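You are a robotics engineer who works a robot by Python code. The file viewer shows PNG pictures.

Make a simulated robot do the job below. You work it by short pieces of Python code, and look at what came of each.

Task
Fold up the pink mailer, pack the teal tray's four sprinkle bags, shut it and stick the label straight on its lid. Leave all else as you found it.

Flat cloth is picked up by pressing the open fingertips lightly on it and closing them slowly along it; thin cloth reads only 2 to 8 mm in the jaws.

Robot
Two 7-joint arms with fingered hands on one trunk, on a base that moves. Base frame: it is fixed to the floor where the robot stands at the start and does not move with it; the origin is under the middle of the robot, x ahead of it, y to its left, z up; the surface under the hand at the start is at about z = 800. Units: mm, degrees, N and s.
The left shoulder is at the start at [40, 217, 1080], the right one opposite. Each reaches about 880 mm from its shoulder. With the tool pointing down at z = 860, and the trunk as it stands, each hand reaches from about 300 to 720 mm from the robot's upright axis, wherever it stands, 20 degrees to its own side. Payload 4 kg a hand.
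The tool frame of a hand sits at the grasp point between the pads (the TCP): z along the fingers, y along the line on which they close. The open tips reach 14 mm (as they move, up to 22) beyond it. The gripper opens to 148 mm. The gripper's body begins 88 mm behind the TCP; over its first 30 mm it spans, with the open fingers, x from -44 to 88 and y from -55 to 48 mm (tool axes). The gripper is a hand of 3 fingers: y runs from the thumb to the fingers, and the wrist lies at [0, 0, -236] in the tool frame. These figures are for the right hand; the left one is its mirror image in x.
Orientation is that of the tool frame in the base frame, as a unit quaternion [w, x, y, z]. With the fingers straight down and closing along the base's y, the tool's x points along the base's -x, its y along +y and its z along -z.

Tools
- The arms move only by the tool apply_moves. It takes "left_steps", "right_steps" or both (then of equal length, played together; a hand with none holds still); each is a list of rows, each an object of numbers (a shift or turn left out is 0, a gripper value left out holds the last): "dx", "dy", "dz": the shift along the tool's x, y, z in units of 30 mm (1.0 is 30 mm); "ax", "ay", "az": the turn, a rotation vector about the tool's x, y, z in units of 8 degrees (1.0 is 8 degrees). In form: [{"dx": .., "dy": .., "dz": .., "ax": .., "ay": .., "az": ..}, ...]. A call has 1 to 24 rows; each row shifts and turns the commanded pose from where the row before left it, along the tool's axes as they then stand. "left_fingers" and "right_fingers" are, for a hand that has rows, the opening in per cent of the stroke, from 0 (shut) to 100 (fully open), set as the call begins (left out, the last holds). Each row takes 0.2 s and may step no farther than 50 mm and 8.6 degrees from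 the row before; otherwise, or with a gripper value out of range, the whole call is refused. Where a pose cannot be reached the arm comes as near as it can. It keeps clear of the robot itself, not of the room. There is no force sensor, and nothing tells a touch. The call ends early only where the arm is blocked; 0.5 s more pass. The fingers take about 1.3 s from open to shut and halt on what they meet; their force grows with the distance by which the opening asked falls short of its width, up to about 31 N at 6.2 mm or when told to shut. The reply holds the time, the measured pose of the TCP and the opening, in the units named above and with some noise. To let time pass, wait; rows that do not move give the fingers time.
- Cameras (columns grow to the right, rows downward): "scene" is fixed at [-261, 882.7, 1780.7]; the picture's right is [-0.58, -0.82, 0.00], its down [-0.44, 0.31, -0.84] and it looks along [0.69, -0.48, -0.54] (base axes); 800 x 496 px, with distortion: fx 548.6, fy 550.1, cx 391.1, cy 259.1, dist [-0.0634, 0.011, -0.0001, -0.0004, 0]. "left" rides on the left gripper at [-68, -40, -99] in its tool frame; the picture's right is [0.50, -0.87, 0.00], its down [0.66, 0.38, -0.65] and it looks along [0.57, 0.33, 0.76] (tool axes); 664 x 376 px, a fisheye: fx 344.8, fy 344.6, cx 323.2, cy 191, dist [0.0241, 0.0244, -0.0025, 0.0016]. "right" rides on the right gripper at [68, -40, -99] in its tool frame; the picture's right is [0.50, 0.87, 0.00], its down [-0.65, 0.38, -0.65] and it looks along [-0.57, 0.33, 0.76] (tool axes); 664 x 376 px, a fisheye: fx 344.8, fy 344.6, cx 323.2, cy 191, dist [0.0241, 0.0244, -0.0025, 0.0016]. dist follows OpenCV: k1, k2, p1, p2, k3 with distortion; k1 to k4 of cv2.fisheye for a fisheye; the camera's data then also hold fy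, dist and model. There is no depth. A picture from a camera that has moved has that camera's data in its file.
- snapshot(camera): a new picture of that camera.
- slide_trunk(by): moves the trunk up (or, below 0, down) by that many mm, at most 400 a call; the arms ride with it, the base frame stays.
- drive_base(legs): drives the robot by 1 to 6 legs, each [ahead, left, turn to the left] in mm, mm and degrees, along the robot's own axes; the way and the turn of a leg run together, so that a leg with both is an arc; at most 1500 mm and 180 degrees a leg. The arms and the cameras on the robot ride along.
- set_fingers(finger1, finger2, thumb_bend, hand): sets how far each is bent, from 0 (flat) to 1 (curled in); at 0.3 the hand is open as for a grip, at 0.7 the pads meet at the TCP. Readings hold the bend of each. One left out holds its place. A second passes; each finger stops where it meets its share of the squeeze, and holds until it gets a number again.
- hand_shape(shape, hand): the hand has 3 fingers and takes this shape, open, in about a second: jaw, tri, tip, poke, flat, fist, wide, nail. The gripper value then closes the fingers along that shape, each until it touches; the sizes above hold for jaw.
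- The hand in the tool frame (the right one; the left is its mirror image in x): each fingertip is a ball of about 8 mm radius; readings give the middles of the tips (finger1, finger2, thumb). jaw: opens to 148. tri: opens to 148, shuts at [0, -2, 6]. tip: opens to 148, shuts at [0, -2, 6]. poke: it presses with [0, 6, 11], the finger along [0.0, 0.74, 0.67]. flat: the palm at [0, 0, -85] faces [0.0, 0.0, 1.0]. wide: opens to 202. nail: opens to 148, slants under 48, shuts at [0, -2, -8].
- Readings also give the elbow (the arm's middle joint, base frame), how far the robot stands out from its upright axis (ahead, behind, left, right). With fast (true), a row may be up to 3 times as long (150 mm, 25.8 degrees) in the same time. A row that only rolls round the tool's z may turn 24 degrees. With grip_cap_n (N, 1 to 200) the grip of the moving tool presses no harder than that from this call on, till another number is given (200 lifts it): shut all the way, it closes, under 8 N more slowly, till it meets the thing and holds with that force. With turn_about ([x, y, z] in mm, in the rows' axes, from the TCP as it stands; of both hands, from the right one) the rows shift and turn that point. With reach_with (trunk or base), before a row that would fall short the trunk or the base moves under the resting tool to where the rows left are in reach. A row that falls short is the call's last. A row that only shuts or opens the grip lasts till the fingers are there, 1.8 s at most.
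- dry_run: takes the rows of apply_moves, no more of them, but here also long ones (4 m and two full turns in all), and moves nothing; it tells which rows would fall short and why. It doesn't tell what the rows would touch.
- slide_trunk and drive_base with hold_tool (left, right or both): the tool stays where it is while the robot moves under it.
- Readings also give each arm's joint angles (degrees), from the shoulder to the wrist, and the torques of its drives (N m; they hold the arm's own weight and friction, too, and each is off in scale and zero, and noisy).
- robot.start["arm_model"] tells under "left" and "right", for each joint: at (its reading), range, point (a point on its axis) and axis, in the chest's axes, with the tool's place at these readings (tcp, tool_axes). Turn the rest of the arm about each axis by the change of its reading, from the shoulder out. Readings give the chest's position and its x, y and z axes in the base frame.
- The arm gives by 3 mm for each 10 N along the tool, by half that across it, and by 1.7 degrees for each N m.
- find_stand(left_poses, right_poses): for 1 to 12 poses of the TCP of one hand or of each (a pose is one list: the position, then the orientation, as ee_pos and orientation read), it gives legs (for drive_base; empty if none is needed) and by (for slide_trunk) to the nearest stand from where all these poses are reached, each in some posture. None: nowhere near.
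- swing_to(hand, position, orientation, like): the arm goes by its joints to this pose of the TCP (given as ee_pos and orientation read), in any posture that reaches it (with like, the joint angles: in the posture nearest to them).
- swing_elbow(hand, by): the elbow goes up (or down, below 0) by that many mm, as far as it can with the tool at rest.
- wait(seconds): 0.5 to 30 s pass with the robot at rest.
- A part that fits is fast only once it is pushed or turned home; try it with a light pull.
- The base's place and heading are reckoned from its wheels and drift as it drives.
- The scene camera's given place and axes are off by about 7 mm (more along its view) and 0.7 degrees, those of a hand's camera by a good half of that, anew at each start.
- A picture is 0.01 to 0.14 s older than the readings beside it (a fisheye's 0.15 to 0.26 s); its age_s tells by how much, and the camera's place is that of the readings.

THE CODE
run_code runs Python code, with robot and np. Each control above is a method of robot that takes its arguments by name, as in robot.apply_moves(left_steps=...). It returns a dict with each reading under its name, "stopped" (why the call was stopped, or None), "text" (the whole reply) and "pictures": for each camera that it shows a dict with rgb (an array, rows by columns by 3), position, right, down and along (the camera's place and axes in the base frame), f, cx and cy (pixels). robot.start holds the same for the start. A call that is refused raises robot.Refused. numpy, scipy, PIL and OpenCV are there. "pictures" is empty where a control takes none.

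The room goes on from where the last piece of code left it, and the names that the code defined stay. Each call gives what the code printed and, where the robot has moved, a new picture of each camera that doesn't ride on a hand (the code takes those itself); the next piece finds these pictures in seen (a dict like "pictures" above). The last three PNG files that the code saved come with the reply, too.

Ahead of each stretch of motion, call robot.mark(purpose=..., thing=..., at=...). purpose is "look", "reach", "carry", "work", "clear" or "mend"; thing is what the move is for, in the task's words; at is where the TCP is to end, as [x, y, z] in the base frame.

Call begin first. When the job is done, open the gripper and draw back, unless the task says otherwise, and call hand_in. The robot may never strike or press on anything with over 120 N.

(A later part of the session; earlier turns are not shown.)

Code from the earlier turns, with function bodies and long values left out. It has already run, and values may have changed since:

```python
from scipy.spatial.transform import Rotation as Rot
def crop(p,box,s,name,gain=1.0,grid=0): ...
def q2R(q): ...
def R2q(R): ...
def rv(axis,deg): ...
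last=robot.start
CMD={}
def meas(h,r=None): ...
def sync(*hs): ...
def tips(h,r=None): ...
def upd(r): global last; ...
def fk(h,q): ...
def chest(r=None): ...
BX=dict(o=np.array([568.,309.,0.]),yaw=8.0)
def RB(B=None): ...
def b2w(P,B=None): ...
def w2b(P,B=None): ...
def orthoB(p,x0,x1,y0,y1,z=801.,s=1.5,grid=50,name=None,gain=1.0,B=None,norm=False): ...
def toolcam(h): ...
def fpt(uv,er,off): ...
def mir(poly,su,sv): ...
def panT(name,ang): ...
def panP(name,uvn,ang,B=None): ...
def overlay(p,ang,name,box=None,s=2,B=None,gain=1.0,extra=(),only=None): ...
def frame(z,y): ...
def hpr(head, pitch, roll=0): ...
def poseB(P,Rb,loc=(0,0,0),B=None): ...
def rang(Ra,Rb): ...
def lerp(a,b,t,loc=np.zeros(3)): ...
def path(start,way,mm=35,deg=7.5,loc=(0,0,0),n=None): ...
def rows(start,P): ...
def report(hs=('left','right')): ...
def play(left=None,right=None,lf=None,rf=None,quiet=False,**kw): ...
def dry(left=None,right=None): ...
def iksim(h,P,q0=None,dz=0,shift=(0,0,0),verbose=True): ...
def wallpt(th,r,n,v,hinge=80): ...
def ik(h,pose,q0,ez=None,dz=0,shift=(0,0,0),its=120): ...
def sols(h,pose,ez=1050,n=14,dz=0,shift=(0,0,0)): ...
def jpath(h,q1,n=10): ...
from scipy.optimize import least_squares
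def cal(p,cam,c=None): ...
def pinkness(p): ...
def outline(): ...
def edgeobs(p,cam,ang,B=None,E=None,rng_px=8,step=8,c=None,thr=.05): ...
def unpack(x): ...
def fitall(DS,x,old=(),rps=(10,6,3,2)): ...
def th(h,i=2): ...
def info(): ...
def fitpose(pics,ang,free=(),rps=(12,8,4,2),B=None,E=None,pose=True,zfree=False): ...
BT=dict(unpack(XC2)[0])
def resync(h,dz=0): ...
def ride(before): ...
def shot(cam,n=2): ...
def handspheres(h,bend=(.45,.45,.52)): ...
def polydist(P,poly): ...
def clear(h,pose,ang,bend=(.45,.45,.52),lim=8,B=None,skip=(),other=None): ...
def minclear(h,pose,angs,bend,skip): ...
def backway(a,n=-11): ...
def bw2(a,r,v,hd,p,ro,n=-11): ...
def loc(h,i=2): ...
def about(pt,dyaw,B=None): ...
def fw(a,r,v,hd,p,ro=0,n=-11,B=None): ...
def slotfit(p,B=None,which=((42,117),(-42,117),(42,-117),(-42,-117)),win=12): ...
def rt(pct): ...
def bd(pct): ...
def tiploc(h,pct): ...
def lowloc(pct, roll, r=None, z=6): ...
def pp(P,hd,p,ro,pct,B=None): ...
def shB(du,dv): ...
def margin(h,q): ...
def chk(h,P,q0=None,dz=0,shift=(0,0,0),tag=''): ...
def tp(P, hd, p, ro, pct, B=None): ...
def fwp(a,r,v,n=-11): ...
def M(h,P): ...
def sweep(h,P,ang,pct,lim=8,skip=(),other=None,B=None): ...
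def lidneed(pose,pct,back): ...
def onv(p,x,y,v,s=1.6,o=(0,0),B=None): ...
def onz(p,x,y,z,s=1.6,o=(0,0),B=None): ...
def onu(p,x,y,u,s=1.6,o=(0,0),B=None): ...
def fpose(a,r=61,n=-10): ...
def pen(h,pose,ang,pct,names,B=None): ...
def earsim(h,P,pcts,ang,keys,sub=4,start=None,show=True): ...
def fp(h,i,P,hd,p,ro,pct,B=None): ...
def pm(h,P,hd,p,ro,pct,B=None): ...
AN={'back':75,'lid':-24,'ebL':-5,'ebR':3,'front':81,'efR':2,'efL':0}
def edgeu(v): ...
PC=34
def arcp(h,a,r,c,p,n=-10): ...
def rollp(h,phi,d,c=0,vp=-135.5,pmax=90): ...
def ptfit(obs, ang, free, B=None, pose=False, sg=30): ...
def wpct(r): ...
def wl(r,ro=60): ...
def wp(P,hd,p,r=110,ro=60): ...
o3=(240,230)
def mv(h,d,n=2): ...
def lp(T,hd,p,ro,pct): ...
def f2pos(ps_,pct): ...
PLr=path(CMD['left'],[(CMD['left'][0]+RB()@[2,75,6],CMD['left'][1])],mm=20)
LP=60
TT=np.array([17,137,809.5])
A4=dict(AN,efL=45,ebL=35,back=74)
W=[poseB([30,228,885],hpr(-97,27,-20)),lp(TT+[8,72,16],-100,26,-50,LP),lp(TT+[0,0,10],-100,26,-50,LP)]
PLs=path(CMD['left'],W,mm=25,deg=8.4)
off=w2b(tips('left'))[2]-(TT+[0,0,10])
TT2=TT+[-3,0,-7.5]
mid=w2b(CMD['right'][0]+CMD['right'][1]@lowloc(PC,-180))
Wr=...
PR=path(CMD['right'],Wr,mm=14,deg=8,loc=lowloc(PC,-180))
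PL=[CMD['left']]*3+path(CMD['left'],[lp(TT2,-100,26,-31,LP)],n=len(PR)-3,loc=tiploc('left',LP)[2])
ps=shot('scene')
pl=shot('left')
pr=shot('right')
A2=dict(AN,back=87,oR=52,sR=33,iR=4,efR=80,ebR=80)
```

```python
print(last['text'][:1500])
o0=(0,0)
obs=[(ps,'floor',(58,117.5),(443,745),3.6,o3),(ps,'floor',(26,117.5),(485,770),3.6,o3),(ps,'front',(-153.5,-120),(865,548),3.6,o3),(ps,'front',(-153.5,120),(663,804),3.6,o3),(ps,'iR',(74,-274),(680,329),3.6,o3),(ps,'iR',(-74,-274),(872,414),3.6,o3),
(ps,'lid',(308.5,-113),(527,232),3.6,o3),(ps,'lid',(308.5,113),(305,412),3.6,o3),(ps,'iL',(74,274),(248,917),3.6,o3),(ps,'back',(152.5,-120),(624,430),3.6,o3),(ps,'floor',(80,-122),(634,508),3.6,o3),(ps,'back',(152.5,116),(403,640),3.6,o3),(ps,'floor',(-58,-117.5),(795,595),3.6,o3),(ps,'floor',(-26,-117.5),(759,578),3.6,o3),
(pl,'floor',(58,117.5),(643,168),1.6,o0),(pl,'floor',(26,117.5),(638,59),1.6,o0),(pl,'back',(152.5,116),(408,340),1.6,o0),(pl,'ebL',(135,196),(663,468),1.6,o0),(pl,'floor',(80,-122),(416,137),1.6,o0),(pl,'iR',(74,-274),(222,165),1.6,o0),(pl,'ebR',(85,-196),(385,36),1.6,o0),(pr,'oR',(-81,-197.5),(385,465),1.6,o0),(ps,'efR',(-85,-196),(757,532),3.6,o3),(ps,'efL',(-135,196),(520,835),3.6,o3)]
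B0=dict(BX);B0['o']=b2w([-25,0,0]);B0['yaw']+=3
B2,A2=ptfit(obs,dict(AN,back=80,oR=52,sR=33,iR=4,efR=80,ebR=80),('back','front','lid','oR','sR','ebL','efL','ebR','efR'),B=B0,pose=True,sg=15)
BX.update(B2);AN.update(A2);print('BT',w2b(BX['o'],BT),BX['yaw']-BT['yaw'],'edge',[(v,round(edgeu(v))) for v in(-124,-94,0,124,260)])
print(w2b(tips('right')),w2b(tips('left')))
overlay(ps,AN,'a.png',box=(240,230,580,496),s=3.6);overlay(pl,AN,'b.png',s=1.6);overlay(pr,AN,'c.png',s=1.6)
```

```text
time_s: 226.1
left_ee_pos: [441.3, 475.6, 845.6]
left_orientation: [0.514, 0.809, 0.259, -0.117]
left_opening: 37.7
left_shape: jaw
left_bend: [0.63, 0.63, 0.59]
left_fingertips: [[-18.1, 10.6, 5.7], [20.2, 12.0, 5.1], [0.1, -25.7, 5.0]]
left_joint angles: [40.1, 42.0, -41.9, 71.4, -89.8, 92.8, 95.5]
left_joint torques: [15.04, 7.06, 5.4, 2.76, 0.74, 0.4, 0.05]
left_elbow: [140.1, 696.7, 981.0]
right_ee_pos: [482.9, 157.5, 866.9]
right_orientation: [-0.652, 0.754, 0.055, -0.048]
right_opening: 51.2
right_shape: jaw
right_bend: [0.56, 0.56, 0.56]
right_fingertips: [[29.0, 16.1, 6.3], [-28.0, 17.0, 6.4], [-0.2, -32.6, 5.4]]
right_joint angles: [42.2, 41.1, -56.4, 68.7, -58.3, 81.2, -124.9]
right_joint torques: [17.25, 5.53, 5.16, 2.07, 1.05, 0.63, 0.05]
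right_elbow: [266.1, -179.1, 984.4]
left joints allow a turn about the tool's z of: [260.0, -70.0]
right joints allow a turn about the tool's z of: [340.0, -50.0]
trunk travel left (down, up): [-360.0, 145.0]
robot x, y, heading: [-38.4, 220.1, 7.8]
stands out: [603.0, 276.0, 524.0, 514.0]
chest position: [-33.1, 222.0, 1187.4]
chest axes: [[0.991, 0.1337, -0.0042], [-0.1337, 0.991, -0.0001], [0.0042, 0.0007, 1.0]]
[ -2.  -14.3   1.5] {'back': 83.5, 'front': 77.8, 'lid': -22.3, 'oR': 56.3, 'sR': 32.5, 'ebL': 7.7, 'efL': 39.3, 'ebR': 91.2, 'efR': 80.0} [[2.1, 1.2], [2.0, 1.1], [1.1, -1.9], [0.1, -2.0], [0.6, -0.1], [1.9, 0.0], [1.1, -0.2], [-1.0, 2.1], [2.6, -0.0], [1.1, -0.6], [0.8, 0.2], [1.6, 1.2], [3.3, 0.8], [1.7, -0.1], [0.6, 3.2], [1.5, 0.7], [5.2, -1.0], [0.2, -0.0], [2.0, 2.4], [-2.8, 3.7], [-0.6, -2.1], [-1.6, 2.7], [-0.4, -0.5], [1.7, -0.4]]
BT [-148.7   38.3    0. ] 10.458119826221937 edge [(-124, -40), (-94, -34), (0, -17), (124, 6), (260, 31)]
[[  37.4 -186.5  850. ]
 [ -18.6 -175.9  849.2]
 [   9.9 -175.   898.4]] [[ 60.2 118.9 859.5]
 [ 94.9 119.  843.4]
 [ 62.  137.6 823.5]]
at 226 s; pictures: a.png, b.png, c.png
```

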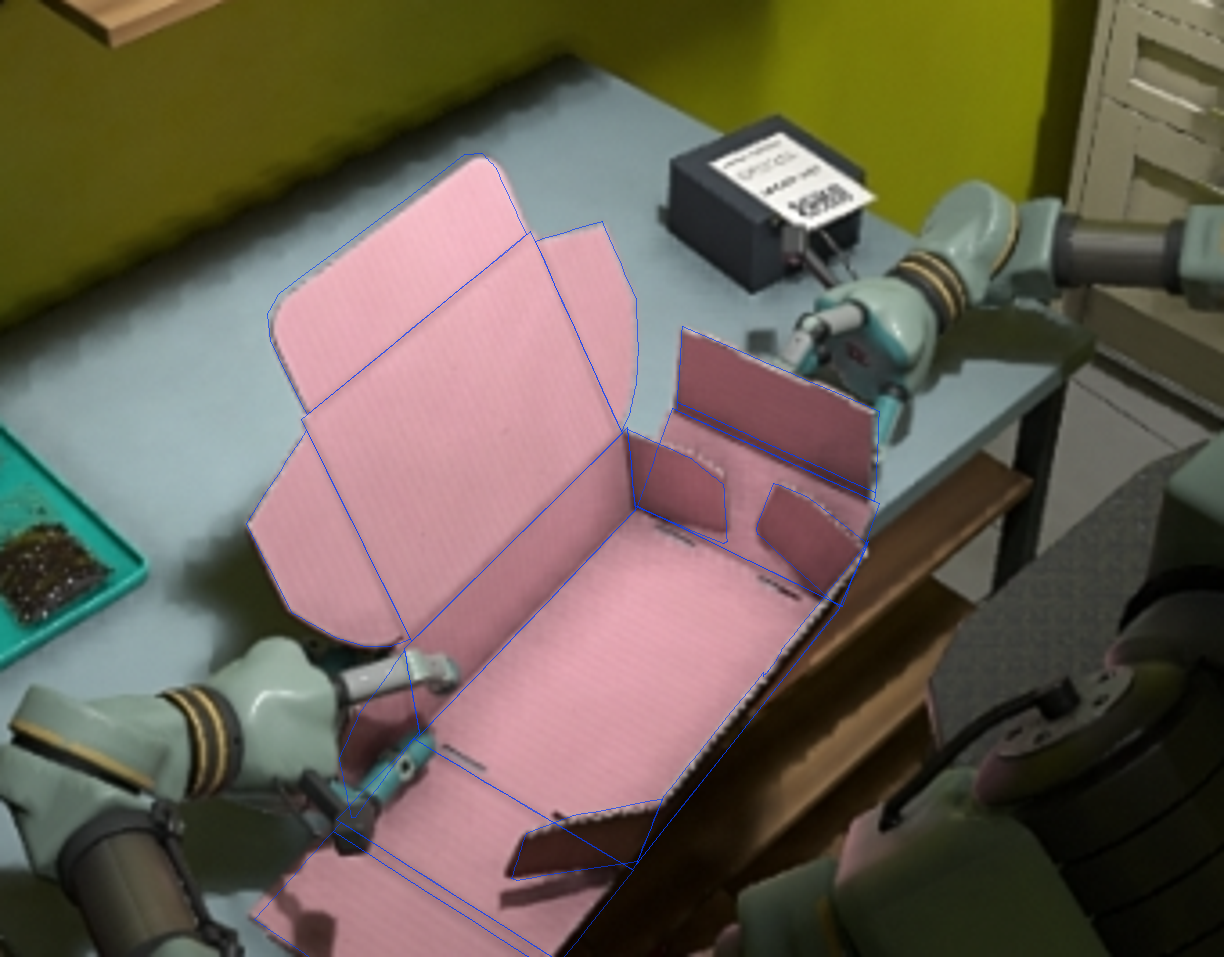

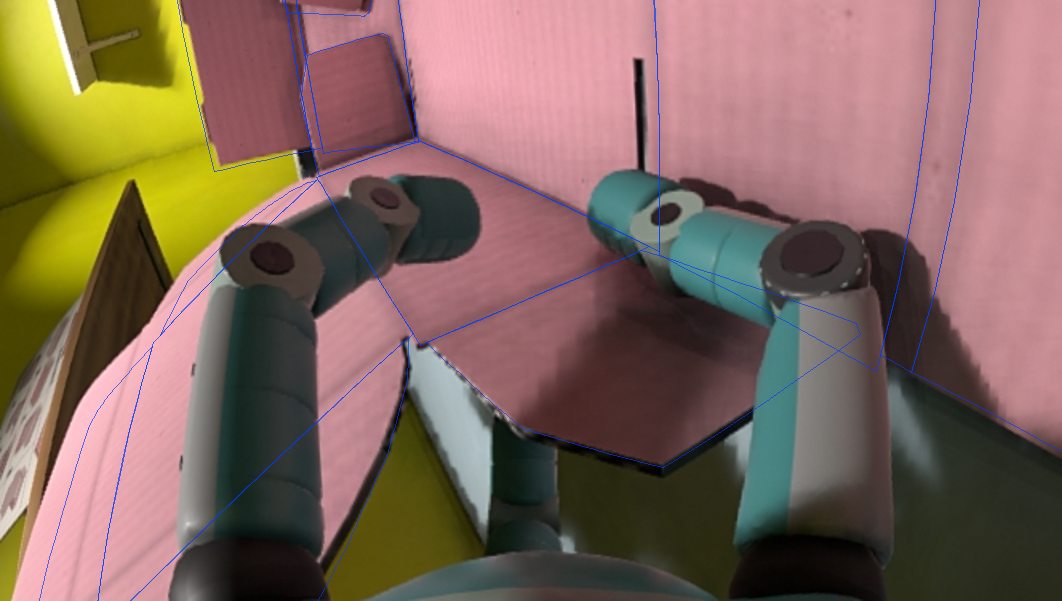

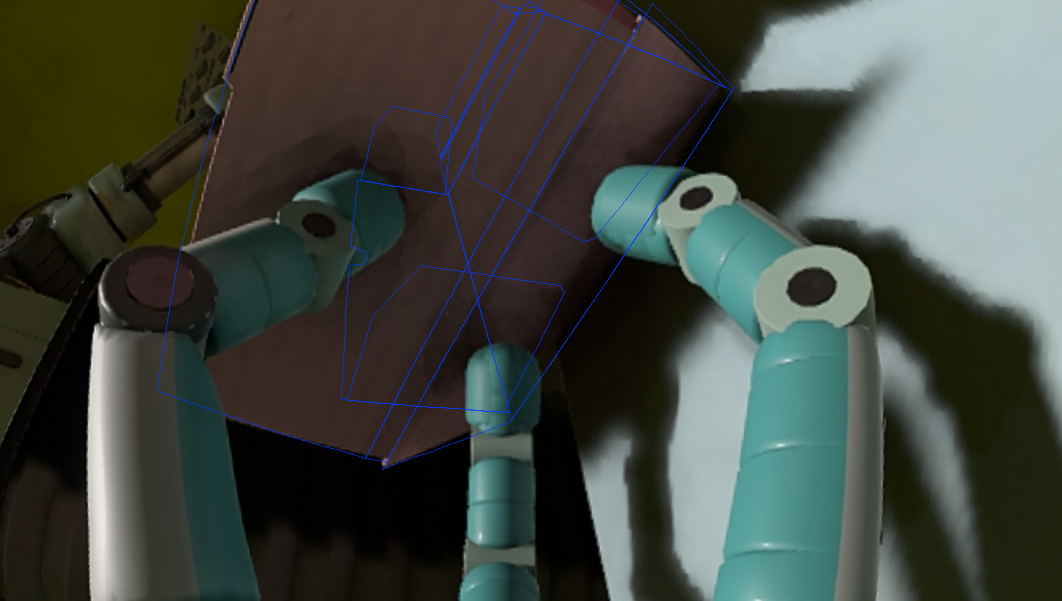

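```python
def lpin(v,z,p=24,ro=-30,hd=-90,u=78,B=None): return poseB([u,v,z],hpr(hd,p,ro),(0,0,6),B)
A5=dict(AN,back=88,ebL=5)
for p_ in (15,22,28):
    for z in (838,846):
        print(p_,z,clear('left',lpin(101,z,p_),A5,bd(5),lim=6),clear('left',lpin(101,z,p_),dict(A5,back=80),bd(32),lim=4))
print(w2b(CMD['left'][0]+CMD['left'][1]@[0,0,6]))
```

```text
15 838 {'f12~back': 2, 'f1T~back': 0, 'f22~back': 3, 'f2T~back': -1, 'th2~back': 0, 'thT~back': 0, 'th0~ebL': 3, 'th1~ebL': 6, 'th2~ebL': 3, 'palm~ebL': -6, 'th0~oL': 6, 'th1~oL': -1, 'th1~table': 1} {'th2~floor': -3, 'thT~floor': 2, 'palm~ebL': -6, 'th0~oL': 1, 'th1~oL': -8, 'th2~oL': -5, 'th0~table': 4, 'th1~table': -6, 'th2~table': -2}
15 846 {'f12~back': 2, 'f1T~back': 1, 'f22~back': 3, 'f2T~back': -1, 'th2~back': 1, 'thT~back': 0, 'f12~lid': 6, 'th0~ebL': 3, 'th2~ebL': 3, 'palm~ebL': -2} {'palm~ebL': -2, 'th1~oL': 0, 'th2~oL': 3, 'th1~table': 2}
22 838 {'f12~back': 2, 'f1T~back': 0, 'f22~back': 3, 'f2T~back': -1, 'th2~back': 0, 'thT~back': 0, 'th0~ebL': 3, 'th1~ebL': 6, 'th2~ebL': 3, 'palm~ebL': -1, 'th1~oL': 5} {'th2~floor': 0, 'thT~floor': 3, 'palm~ebL': 0, 'th1~oL': -2, 'th2~oL': -1, 'th1~table': 1, 'th2~table': 1}
22 846 {'f12~back': 2, 'f1T~back': 1, 'f22~back': 3, 'f2T~back': -1, 'th2~back': 1, 'thT~back': 0, 'f12~lid': 6, 'th0~ebL': 4, 'th2~ebL': 3, 'palm~ebL': 1} {}
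28 838 {'f12~back': 2, 'f1T~back': 0, 'f22~back': 3, 'f2T~back': -1, 'th2~back': 0, 'thT~back': 0, 'th0~ebL': 4, 'th1~ebL': 6, 'th2~ebL': 2, 'palm~ebL': 1} {'th2~floor': 2, 'thT~floor': 4, 'th1~oL': 3, 'th2~oL': 2}
28 846 {'f12~back': 2, 'f1T~back': 1, 'f22~back': 3, 'f2T~back': -1, 'th2~back': 1, 'thT~back': 0, 'f12~lid': 6, 'th0~ebL': 5, 'th2~ebL': 3, 'palm~ebL': 6} {}
[ 73.1 122.  842.4]
at 226 s; pictures: none, as the robot has not moved
```

```python
G=lpin(100,845,28,u=83)
robot.mark(purpose='mend',thing='pink mailer back wall',at=[float(x) for x in G[0]])
resync('left')
PL=path(CMD['left'],[lpin(120,846,27,hd=-97,u=80),G],n=5)
play(PL,None,lf=34);print(w2b(tips('left')),last['left_opening'])
pl=shot('left');overlay(pl,dict(AN,back=79),'b.png',s=1.6)
```

```text
left tcp_b [ 84.  104.2 847.8] err [ 1.  -1.1 -0. ] rot 0.5 q [32.4, 42.7, -35.4, 86.1, -94.1, 73.4, 120.2] open 51.2
[[ 68.   85.  870.1]
 [115.4  99.1 844.8]
 [ 66.8 113.  819.9]] 51.2
at 228 s; pictures: scene, b.png
```

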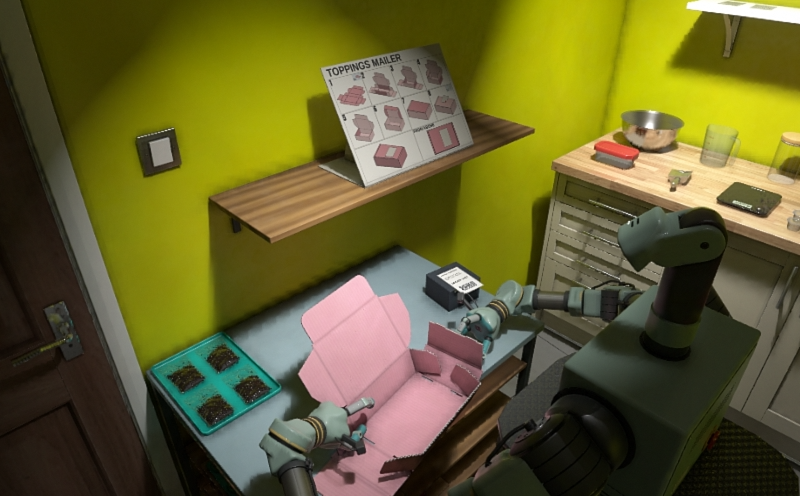

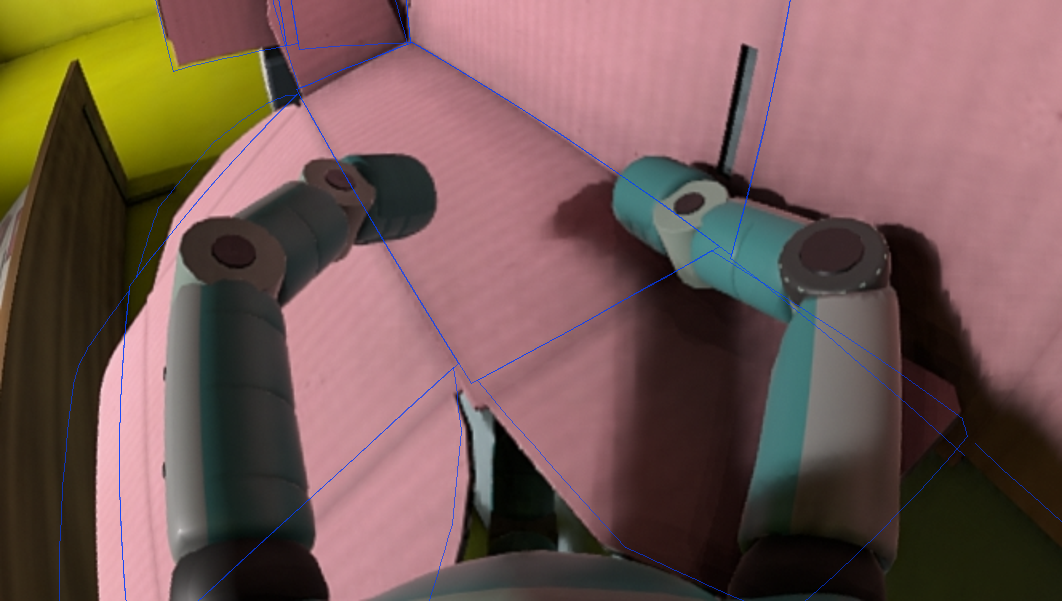

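```python
play([CMD['left']]*2,None,lf=0);upd(robot.wait(seconds=1.5));report(('left',));print(w2b(tips('left')),last['left_opening'],last['left_bend'])
ps=shot('scene');pl=shot('left');pr=shot('right');A2=dict(AN,back=87)
overlay(ps,A2,'a.png',box=(240,230,580,496),s=3.6);overlay(pl,A2,'b.png',s=1.6);overlay(pr,A2,'c.png',s=1.6)
```

```text
left tcp_b [ 83.9 104.1 847.6] err [ 0.9 -1.2 -0.2] rot 0.5 q [32.4, 42.7, -35.5, 86.1, -94.1, 73.4, 120.3] open 0.6
left tcp_b [ 83.9 104.1 847.7] err [ 0.9 -1.2 -0.1] rot 0.5 q [32.5, 42.7, -35.5, 86.0, -94.0, 73.6, 120.1] open 0.6
[[ 83.   97.4 851.6]
 [ 95.2 101.1 845.6]
 [ 82.4 100.9 843.5]] 0.6 [0.71, 0.69, 0.7]
at 232 s; pictures: scene, a.png, b.png, c.png
```

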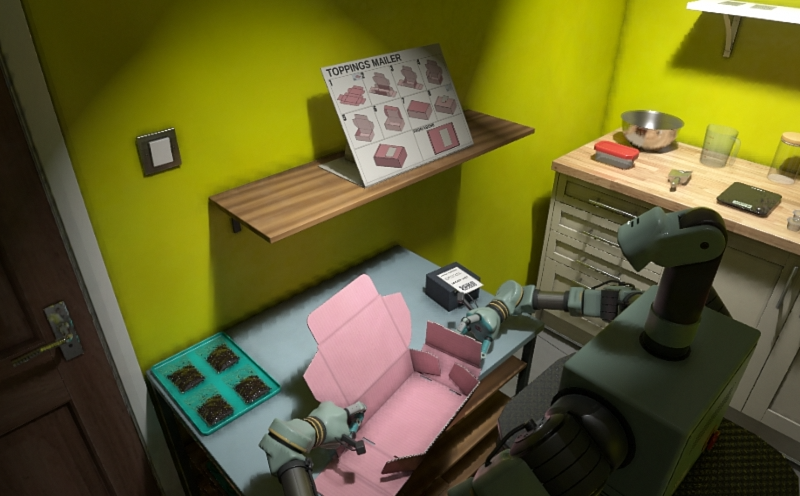

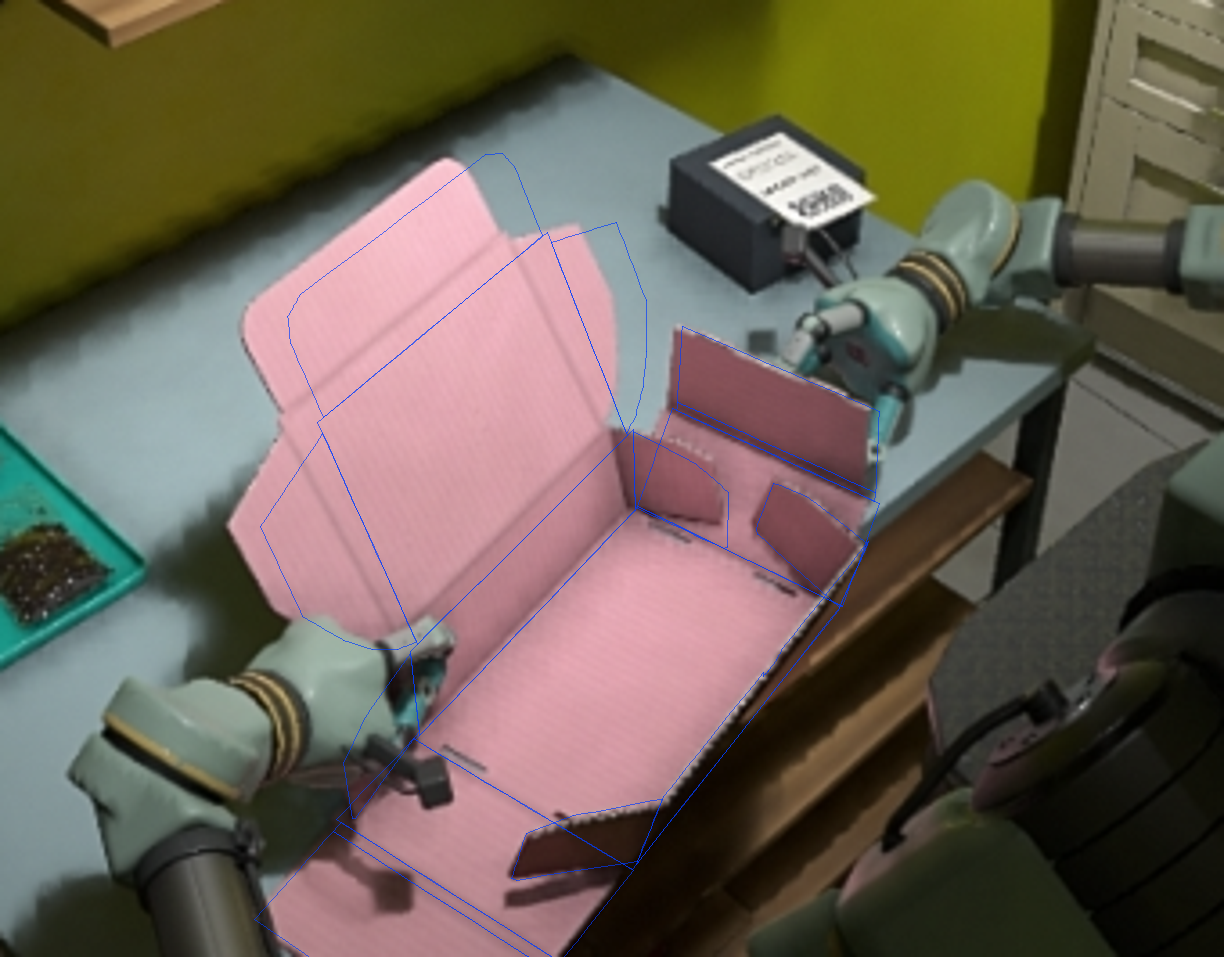

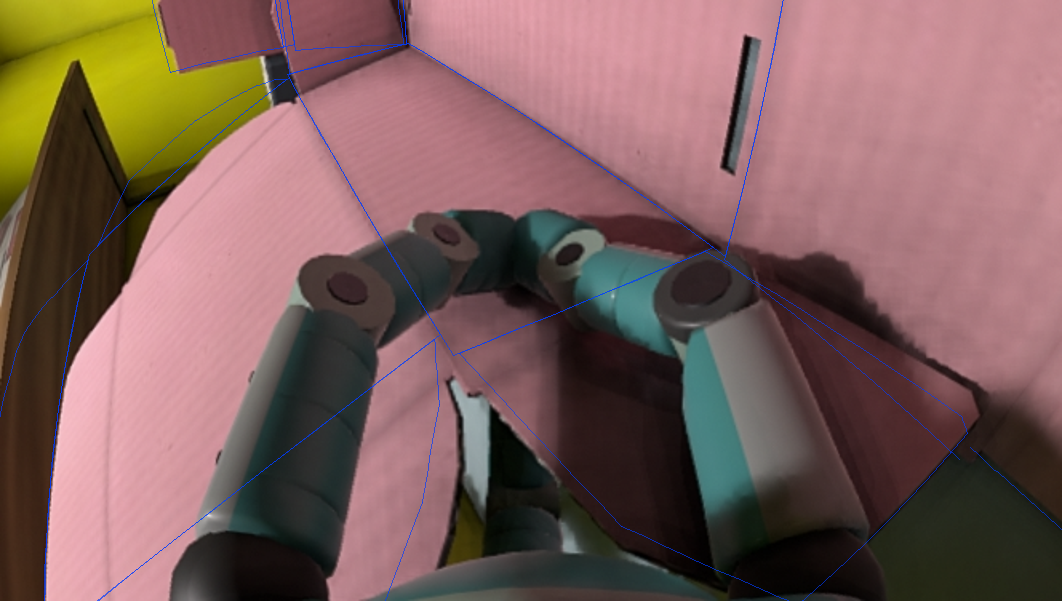

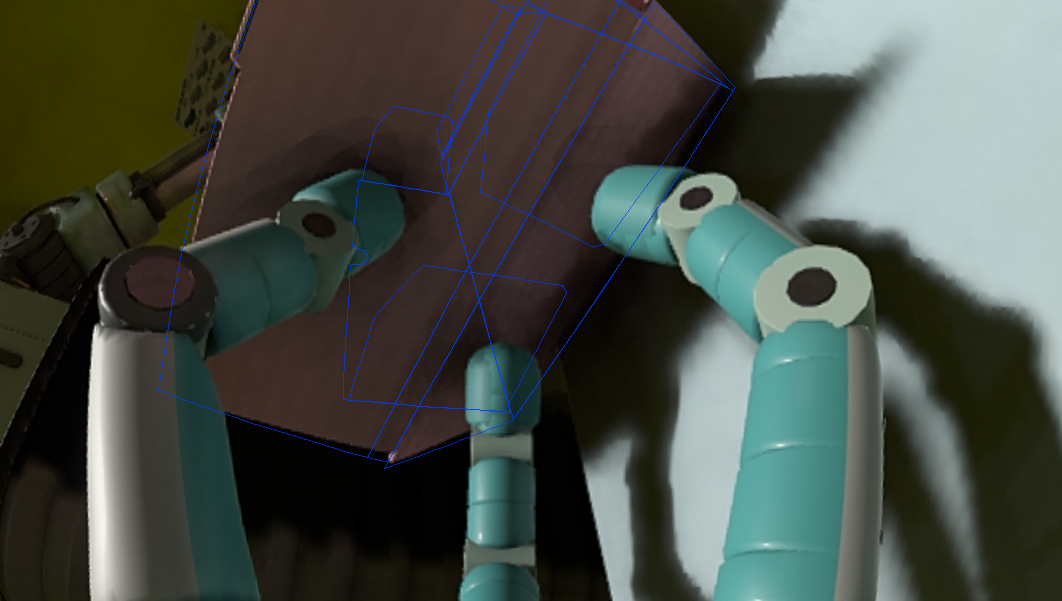

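```python
L6=np.array([0,0,6.]);p0,R0=CMD['left'];t0=p0+R0@L6
R1=rv([0,0,1],-6)@R0;t1=t0+RB(BT)@[50,4,0]
PL=path(CMD['left'],[(t1-R1@L6,R1)],n=7,loc=L6)
PR=path(CMD['right'],[(CMD['right'][0]+RB()@[-10,-22,0],rv([0,0,1],-8)@CMD['right'][1])],n=3)
robot.mark(purpose='mend',thing='pink mailer',at=[float(x) for x in PL[-1][0]])
play(PL,PR);print(w2b(tips('left')),last['left_opening'])
ps=shot('scene');pl=shot('left');pr=shot('right')
crop(ps,(240,230,580,496),3.6,'a.png');crop(pl,(0,0,664,376),1.6,'b.png');crop(pr,(0,0,664,376),1.6,'c.png')
```

```text
left tcp_b [134.3 100.8 848.8] err [0.9 0.7 1. ] rot 0.6 q [45.3, 36.4, -42.1, 63.8, -92.4, 86.2, 102.1] open 0.7
right tcp_b [  -2.  -204.3  866. ] err [-1.1  0.3  0.7] rot 0.2 q [35.6, 46.3, -51.7, 77.0, -54.1, 70.5, -119.8] open 51.2
[[133.9  93.  852.5]
 [145.3  96.7 846.7]
 [132.5  97.8 844.6]] 0.7
at 235 s; pictures: scene, a.png, b.png, c.png
```

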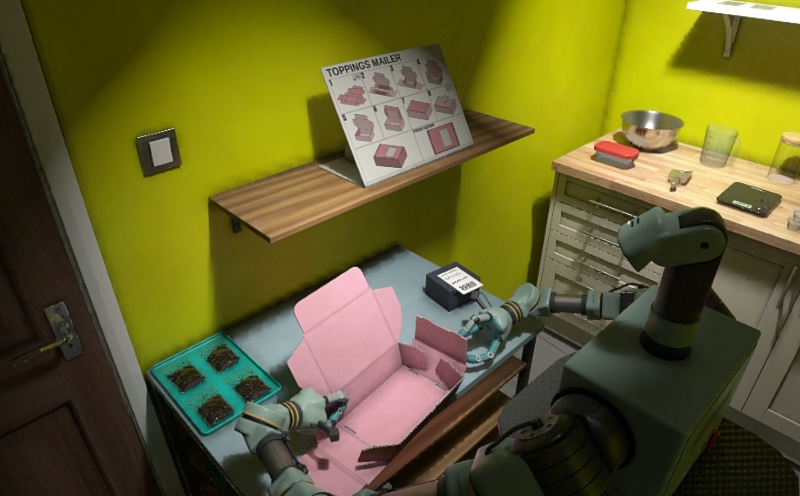

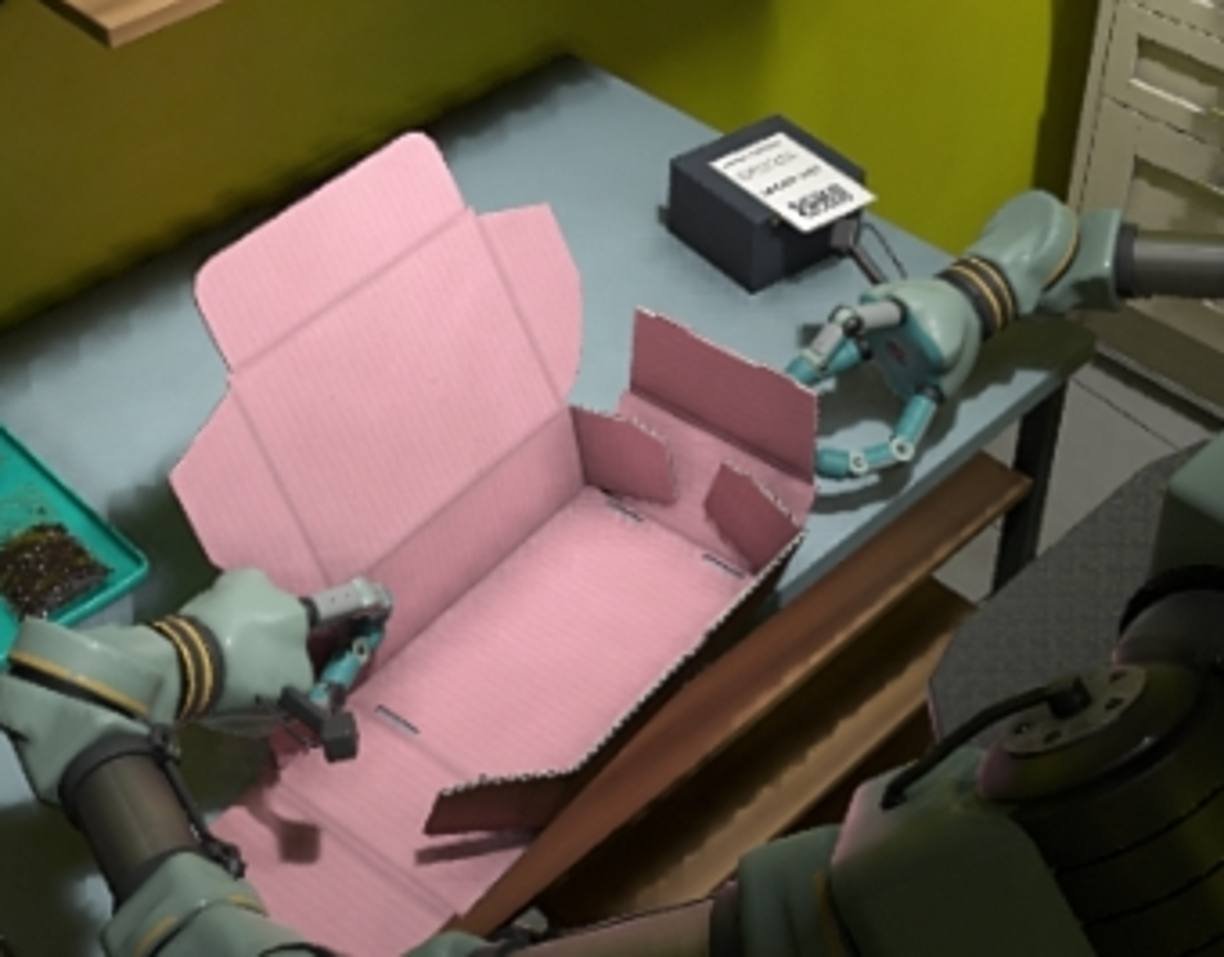

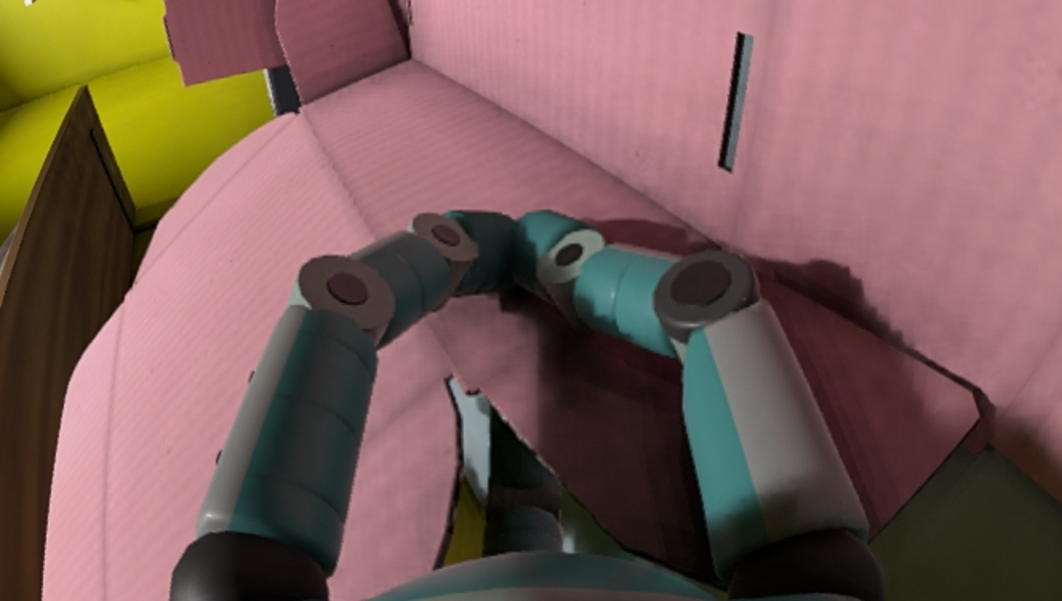

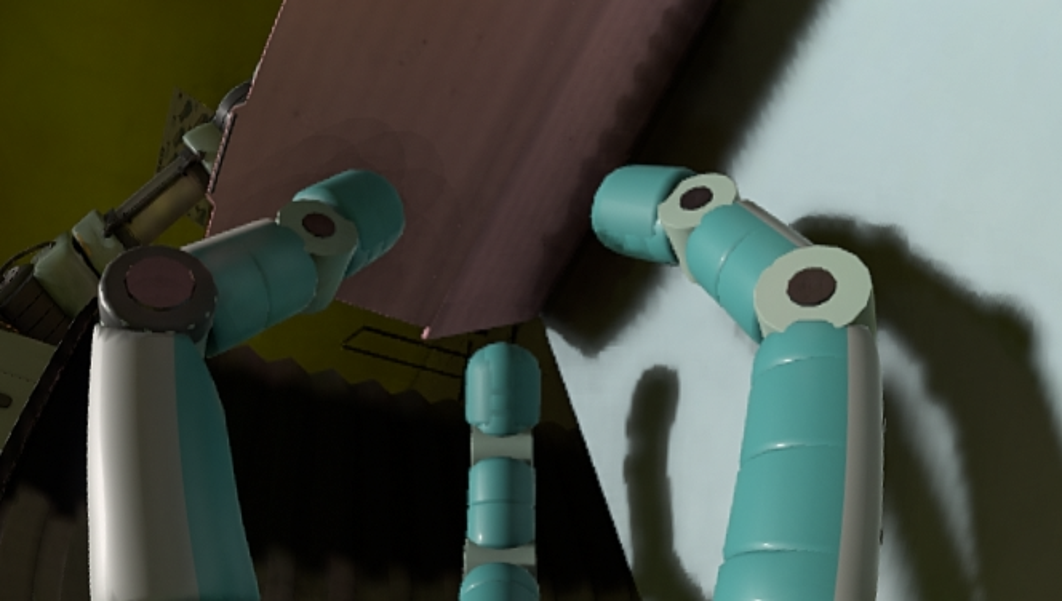

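```python
obs=[(ps,'floor',(58,117.5),(375,708),3.6,o3),(ps,'floor',(26,117.5),(418,732),3.6,o3),(ps,'front',(-153.5,-120),(804,532),3.6,o3),(ps,'front',(-153.5,120),(578,770),3.6,o3),(ps,'iR',(74,-274),(637,307),3.6,o3),(ps,'iR',(-74,-274),(815,393),3.6,o3),
(ps,'lid',(308.5,-113),(472,210),3.6,o3),(ps,'lid',(308.5,113),(230,378),3.6,o3),(ps,'back',(152.5,-120),(570,405),3.6,o3),(ps,'floor',(80,-122),(586,485),3.6,o3),(ps,'floor',(-58,-117.5),(742,577),3.6,o3),(ps,'floor',(-26,-117.5),(703,555),3.6,o3),(ps,'floor',(58,-117.5),(606,500),3.6,o3),(ps,'floor',(26,-117.5),(642,520),3.6,o3),
(pl,'floor',(58,117.5),(726,168),1.6,o0),(pl,'floor',(26,117.5),(745,34),1.6,o0),(pl,'back',(152.5,116),(456,377),1.6,o0),(pl,'floor',(80,-122),(410,59),1.6,o0),(pl,'back',(152.5,-116),(299,110),1.6,o0),(pl,'iR',(74,-274),(183,86),1.6,o0),(pr,'oR',(-81,-197.5),(426,339),1.6,o0),(pr,'oR',(-81,-124.5),(541,318),1.6,o0),(ps,'efR',(-85,-196),(705,508),3.6,o3),(ps,'efL',(-135,196),(437,793),3.6,o3),(ps,'ebR',(85,-196),(671,500),3.6,o3)]
B0=about((88,100),-6);B0['o']=B0['o']+RB(BT)@[50,4,0]
B2,A2=ptfit(obs,dict(AN,back=78),('back','front','lid','oR','sR','efL','ebR','efR'),B=B0,pose=True,sg=15)
BX.update(B2);AN.update(A2);print('BT',w2b(BX['o'],BT),BX['yaw']-BT['yaw'],'edge',[(v,round(edgeu(v))) for v in(-124,-94,0,124,260)])
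print(w2b(tips('right')),w2b(tips('left')))
def rotB(pose,pt,axis,deg,B=None):
    R=rv(RB(B)@np.array(axis,float),deg);c=b2w(pt,B);return c+R@(pose[0]-c),R@pose[1]
dn=(CMD['left'][0]-[0,0,4.5],CMD['left'][1])
up_=rotB(dn,[80,0,797],[0,1,0],-(88.5-AN['back']))
robot.mark(purpose='work',thing='pink mailer back wall',at=[float(x) for x in up_[0]])
play(path(CMD['left'],[dn],n=2)+path(dn,[up_],n=3),None);print(w2b(tips('left')),last['left_opening'],last['left_joint torques'])
ps=shot('scene');pl=shot('left');pr=shot('right');A2=dict(AN,back=88)
overlay(ps,A2,'a.png',box=(240,230,580,496),s=3.6);overlay(pl,A2,'b.png',s=1.6);overlay(pr,A2,'c.png',s=1.6)
```

```text
[ 7.4 -0.7  3.1] {'back': 79.9, 'front': 75.9, 'lid': -21.6, 'oR': 53.3, 'sR': 34.3, 'efL': 38.9, 'ebR': 84.9, 'efR': 79.4} [[2.3, 0.3], [1.1, 0.8], [1.4, -2.2], [0.4, -1.8], [0.4, -0.2], [2.3, 0.6], [0.2, -1.2], [-0.5, -0.0], [1.2, -1.0], [1.0, -0.2], [1.8, 0.0], [1.7, 0.2], [1.2, 0.4], [1.5, 0.5], [0.1, 0.0], [0.6, 1.7], [2.8, -0.9], [1.3, 2.1], [0.2, 0.6], [1.3, 2.7], [-0.5, 0.2], [-2.3, 0.9], [-0.3, -0.5], [1.5, -0.3], [2.3, 2.1]]
BT [-102.9   49.9    0. ] 7.549545672655247 edge [(-124, -80), (-94, -76), (0, -63), (124, -47), (260, -29)]
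[[  -9.6 -213.5  849.1]
 [ -64.5 -198.3  848.3]
 [ -36.1 -199.9  897.5]] [[ 82.   94.2 852.5]
 [ 93.2  98.4 846.7]
 [ 80.4  98.9 844.6]]
left tcp_b [ 74.8 101.6 847.6] err [0.5 0.3 4.6] rot 0.4 q [41.2, 38.1, -39.5, 70.7, -92.5, 79.8, 100.1] open 0.7
[[ 74.1  93.8 851.3]
 [ 87.2  96.5 849. ]
 [ 74.1  98.4 843.7]] 0.7 [11.35, 5.63, 2.82, 2.08, -0.47, -0.27, -0.03]
at 237 s; pictures: scene, a.png, b.png, c.png
```

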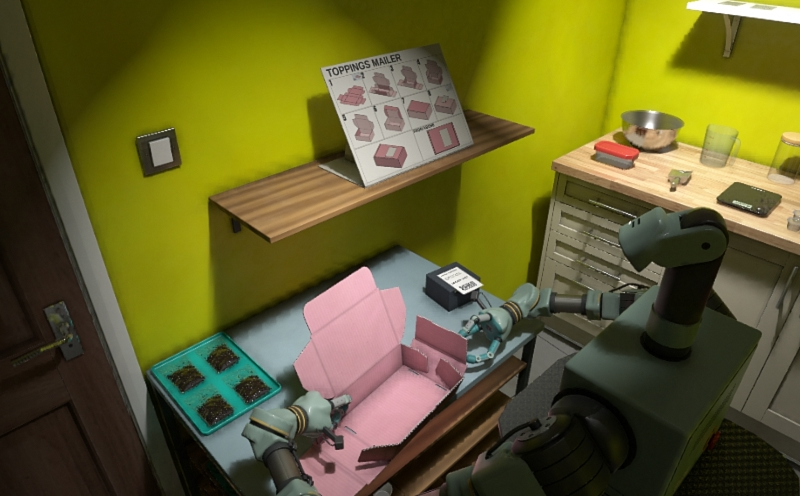

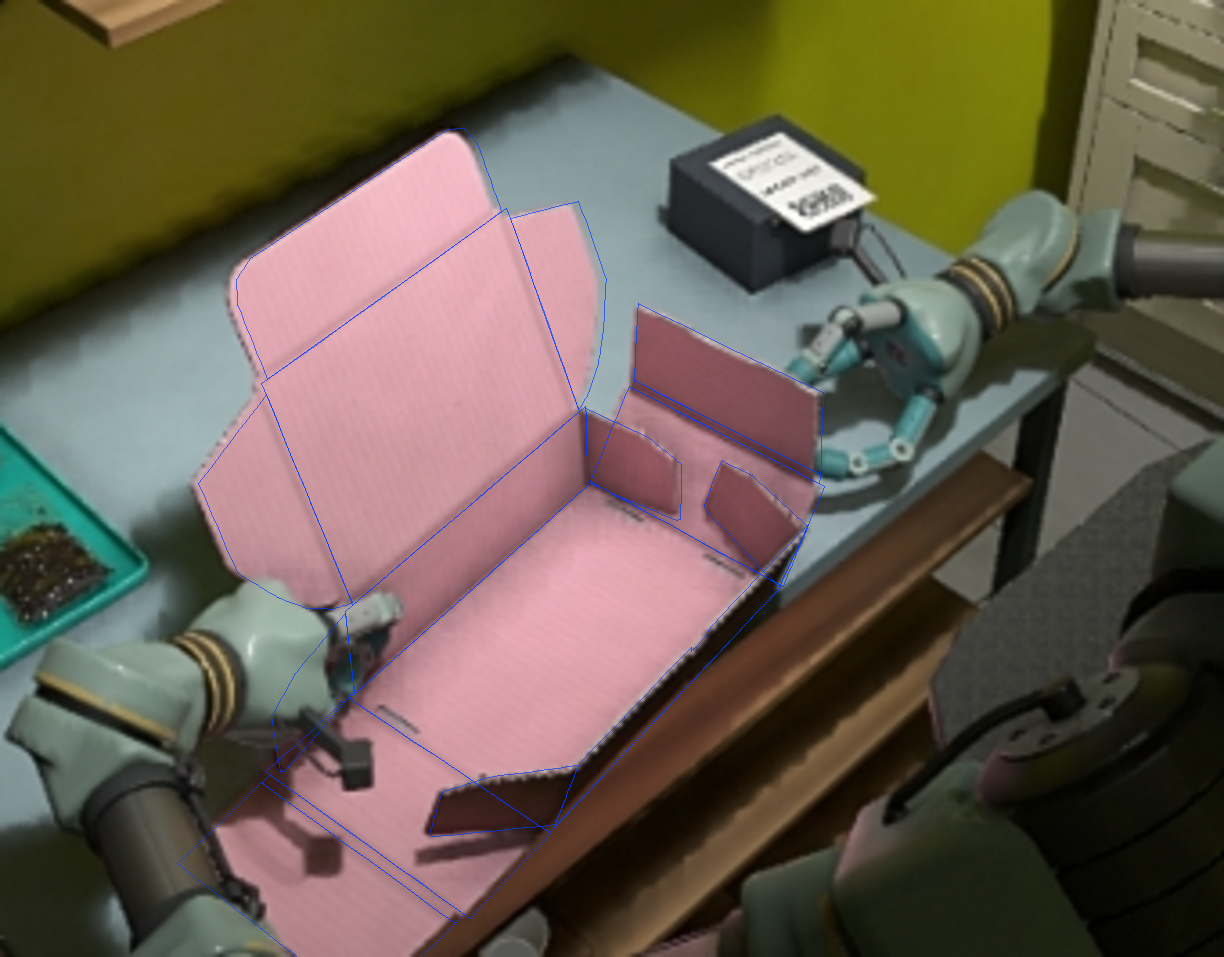

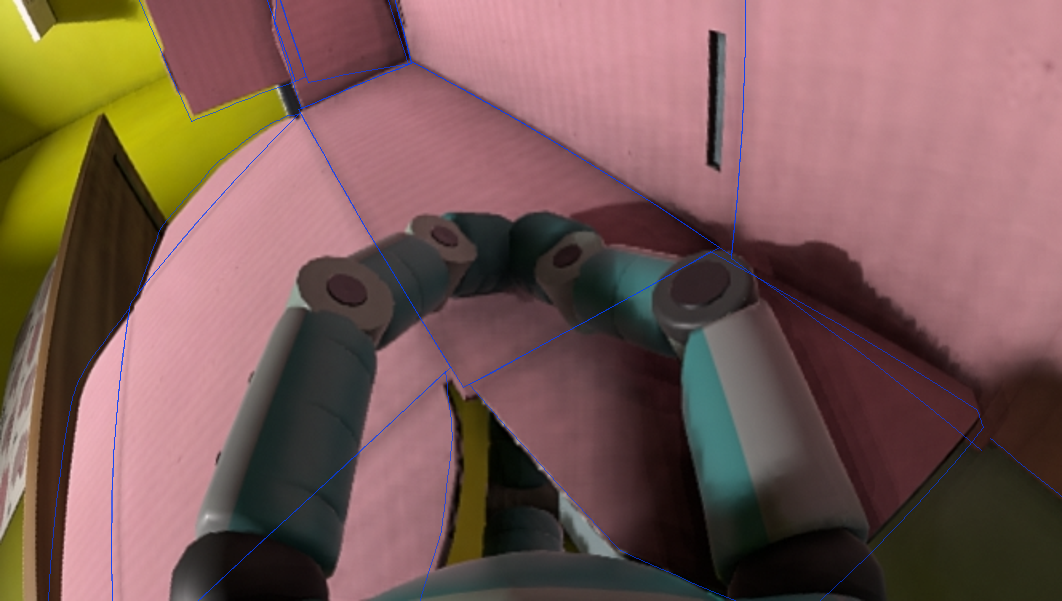

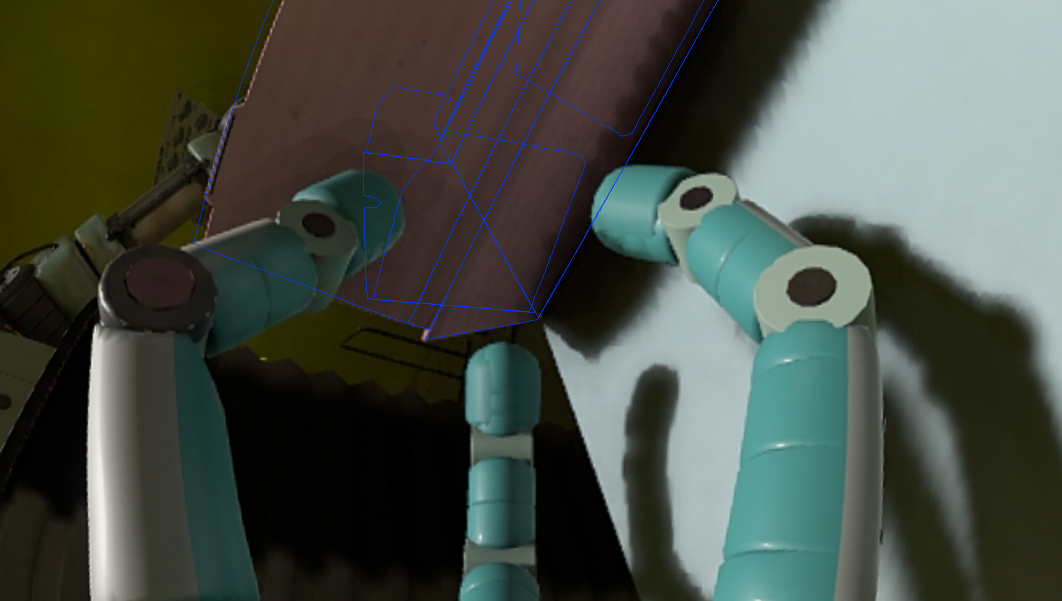

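```python
AN.update(back=87)
RP=42;TLr=tiploc('right',RP)
def tri3(T,f2u,f2v,f1v,R0=None):
    R0=hpr(68,22,-180) if R0 is None else R0;T=np.array(T,float)
    def res(x):
        R=Rot.from_rotvec(x).as_matrix()@R0;P=T+(TLr-TLr[2])@R.T
        return [P[1,0]-f2u,P[1,1]-f2v,P[0,1]-f1v]
    s=least_squares(res,np.zeros(3));R=Rot.from_rotvec(s.x).as_matrix()@R0
    return poseB(T,R,TLr[2])
def thp(o,s,i,d):
    a=np.radians(o);H1=np.array([-124.5-73*np.cos(a),801+73*np.sin(a)]);b=np.radians(o+s);H2=H1+7.5*np.array([-np.cos(b),np.sin(b)]);c=np.radians(o+s+i)
    return H2+d*np.array([-np.cos(c),np.sin(c)])+9.5*np.array([-np.sin(c),-np.cos(c)])
UT=-59
def T3(o,ph,d): return np.r_[UT,thp(o,ph-6,6,d)]
stg=[('A',dict(oR=90,sR=46,iR=6,front=76),tri3(T3(90,52,27),-108.5,-112,-139)),
     ('B',dict(oR=90,sR=46,iR=6,front=87),tri3(T3(90,52,27),-91,-111,-137)),
     ('C',dict(oR=90,sR=70,iR=6,front=87),tri3(T3(90,76,26),-90.5,-111,-136)),
     ('D',dict(oR=90,sR=88,iR=6,front=87),tri3(T3(90,94,26),-90,-111,-135))]
for n,a,ps_ in stg:
    print(n,w2b(ps_[0]+TLr@ps_[1].T).round().tolist(),clear('right',ps_,dict(AN,efR=90,ebR=90,**a),bd(RP),lim=6), (RB().T@ps_[1])[:,2].round(2))
A_=stg[0][2];RA=RB().T@A_[1]
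arc=[(53,40,34,14),(53,40,34,2),(62,43,32,0),(72,46,30,0),(81,49,28.5,0),(90,52,27,0)]
PA=[poseB(T3(o,ph,d)-[0,g,0],RA,TLr[2]) for o,ph,d,g in arc]
for (o,ph,d,g),ps_ in zip(arc,PA):print(o,clear('right',ps_,dict(AN,oR=o,sR=ph-6,iR=6),bd(RP),lim=6))
P0=path(CMD['right'],PA[:1],mm=15,deg=7);sweep('right',P0,AN,RP,lim=6);q=chk('right',P0+PA+[s[2] for s in stg])
```

```text
A [[-47.0, -139.0, 847.0], [-109.0, -112.0, 858.0], [-59.0, -104.0, 903.0]] {'f2T~front': 5, 'f1T~oR': 5, 'thT~iR': 1} [ 0.3  0.8 -0.5]
B [[-29.0, -137.0, 853.0], [-91.0, -111.0, 844.0], [-59.0, -104.0, 903.0]] {'f22~front': 3, 'f2T~front': 0, 'f22~efR': 4, 'f2T~efR': 4, 'f1T~oR': 3, 'th2~iR': 6, 'thT~iR': 1} [ 0.4  0.9 -0.3]
C [[-29.0, -136.0, 848.0], [-91.0, -111.0, 834.0], [-59.0, -95.0, 892.0]] {'f22~front': 4, 'f2T~front': 0, 'f22~efR': 4, 'f2T~efR': 4, 'f1T~oR': 2, 'th2~iR': 5, 'thT~iR': 1} [ 0.4  0.8 -0.5]
D [[-29.0, -135.0, 841.0], [-90.0, -111.0, 825.0], [-59.0, -90.0, 882.0]] {'f22~front': 3, 'f2T~front': 0, 'f1T~efR': 6, 'f22~efR': 4, 'f2T~efR': 4, 'f1T~oR': 1, 'th2~iR': 5, 'thT~iR': 1} [ 0.4  0.8 -0.5]
53 {}
53 {'th2~iR': 5, 'thT~iR': 3}
62 {'th2~iR': 4, 'thT~iR': 1}
72 {'th2~iR': 5, 'thT~iR': 1}
81 {'th2~iR': 6, 'thT~iR': 1}
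90 {'f2T~front': 5, 'f1T~efR': 2, 'f1T~oR': 5, 'thT~iR': 1}
right 4 {}
 right n 14 worst 0.0 marg 32 qend [  48.   50.  -75.  112. -110.   29.  -44.] elb [-351. -493. 1021.] minelbz 987
at 237 s; pictures: none, as the robot has not moved
```

```python
robot.mark(purpose='work',thing='pink mailer right side wall',at=[float(x) for x in stg[3][2][0]])
play(mv('left',[0,0,-2.5],2),P0+PA[1:],rf=RP);print(w2b(tips('right')),last['right_opening'],last['right_joint torques'],last['left_joint torques'])
ps=shot('scene');pl=shot('left');pr=shot('right');A2=dict(AN,oR=90,sR=46,iR=6,efR=92,ebR=90)
overlay(ps,A2,'a.png',box=(320,270,520,440),s=6);overlay(pl,A2,'b.png',s=1.6);overlay(pr,A2,'c.png',s=1.6)
```

```text
left tcp_b [ 76.5 103.4 848.1] err [2.2 2.1 7.6] rot 0.5 q [41.1, 38.0, -39.4, 70.2, -92.2, 79.8, 99.5] open 0.6
right tcp_b [ -74.6 -124.3  874.7] err [-1.3 -1.   2.6] rot 0.3 q [48.8, 52.1, -72.2, 108.8, -82.0, 36.5, -51.9] open 61.0
[[ -49.  -140.7  849.2]
 [-110.  -112.2  860.7]
 [ -60.5 -104.9  906.7]] 61.0 [15.34, 4.42, 4.49, 2.92, 0.37, -0.26, -0.02] [9.29, 5.04, 1.2, 0.95, -1.34, -0.42, 0.01]
at 239 s; pictures: scene, a.png, b.png, c.png
```

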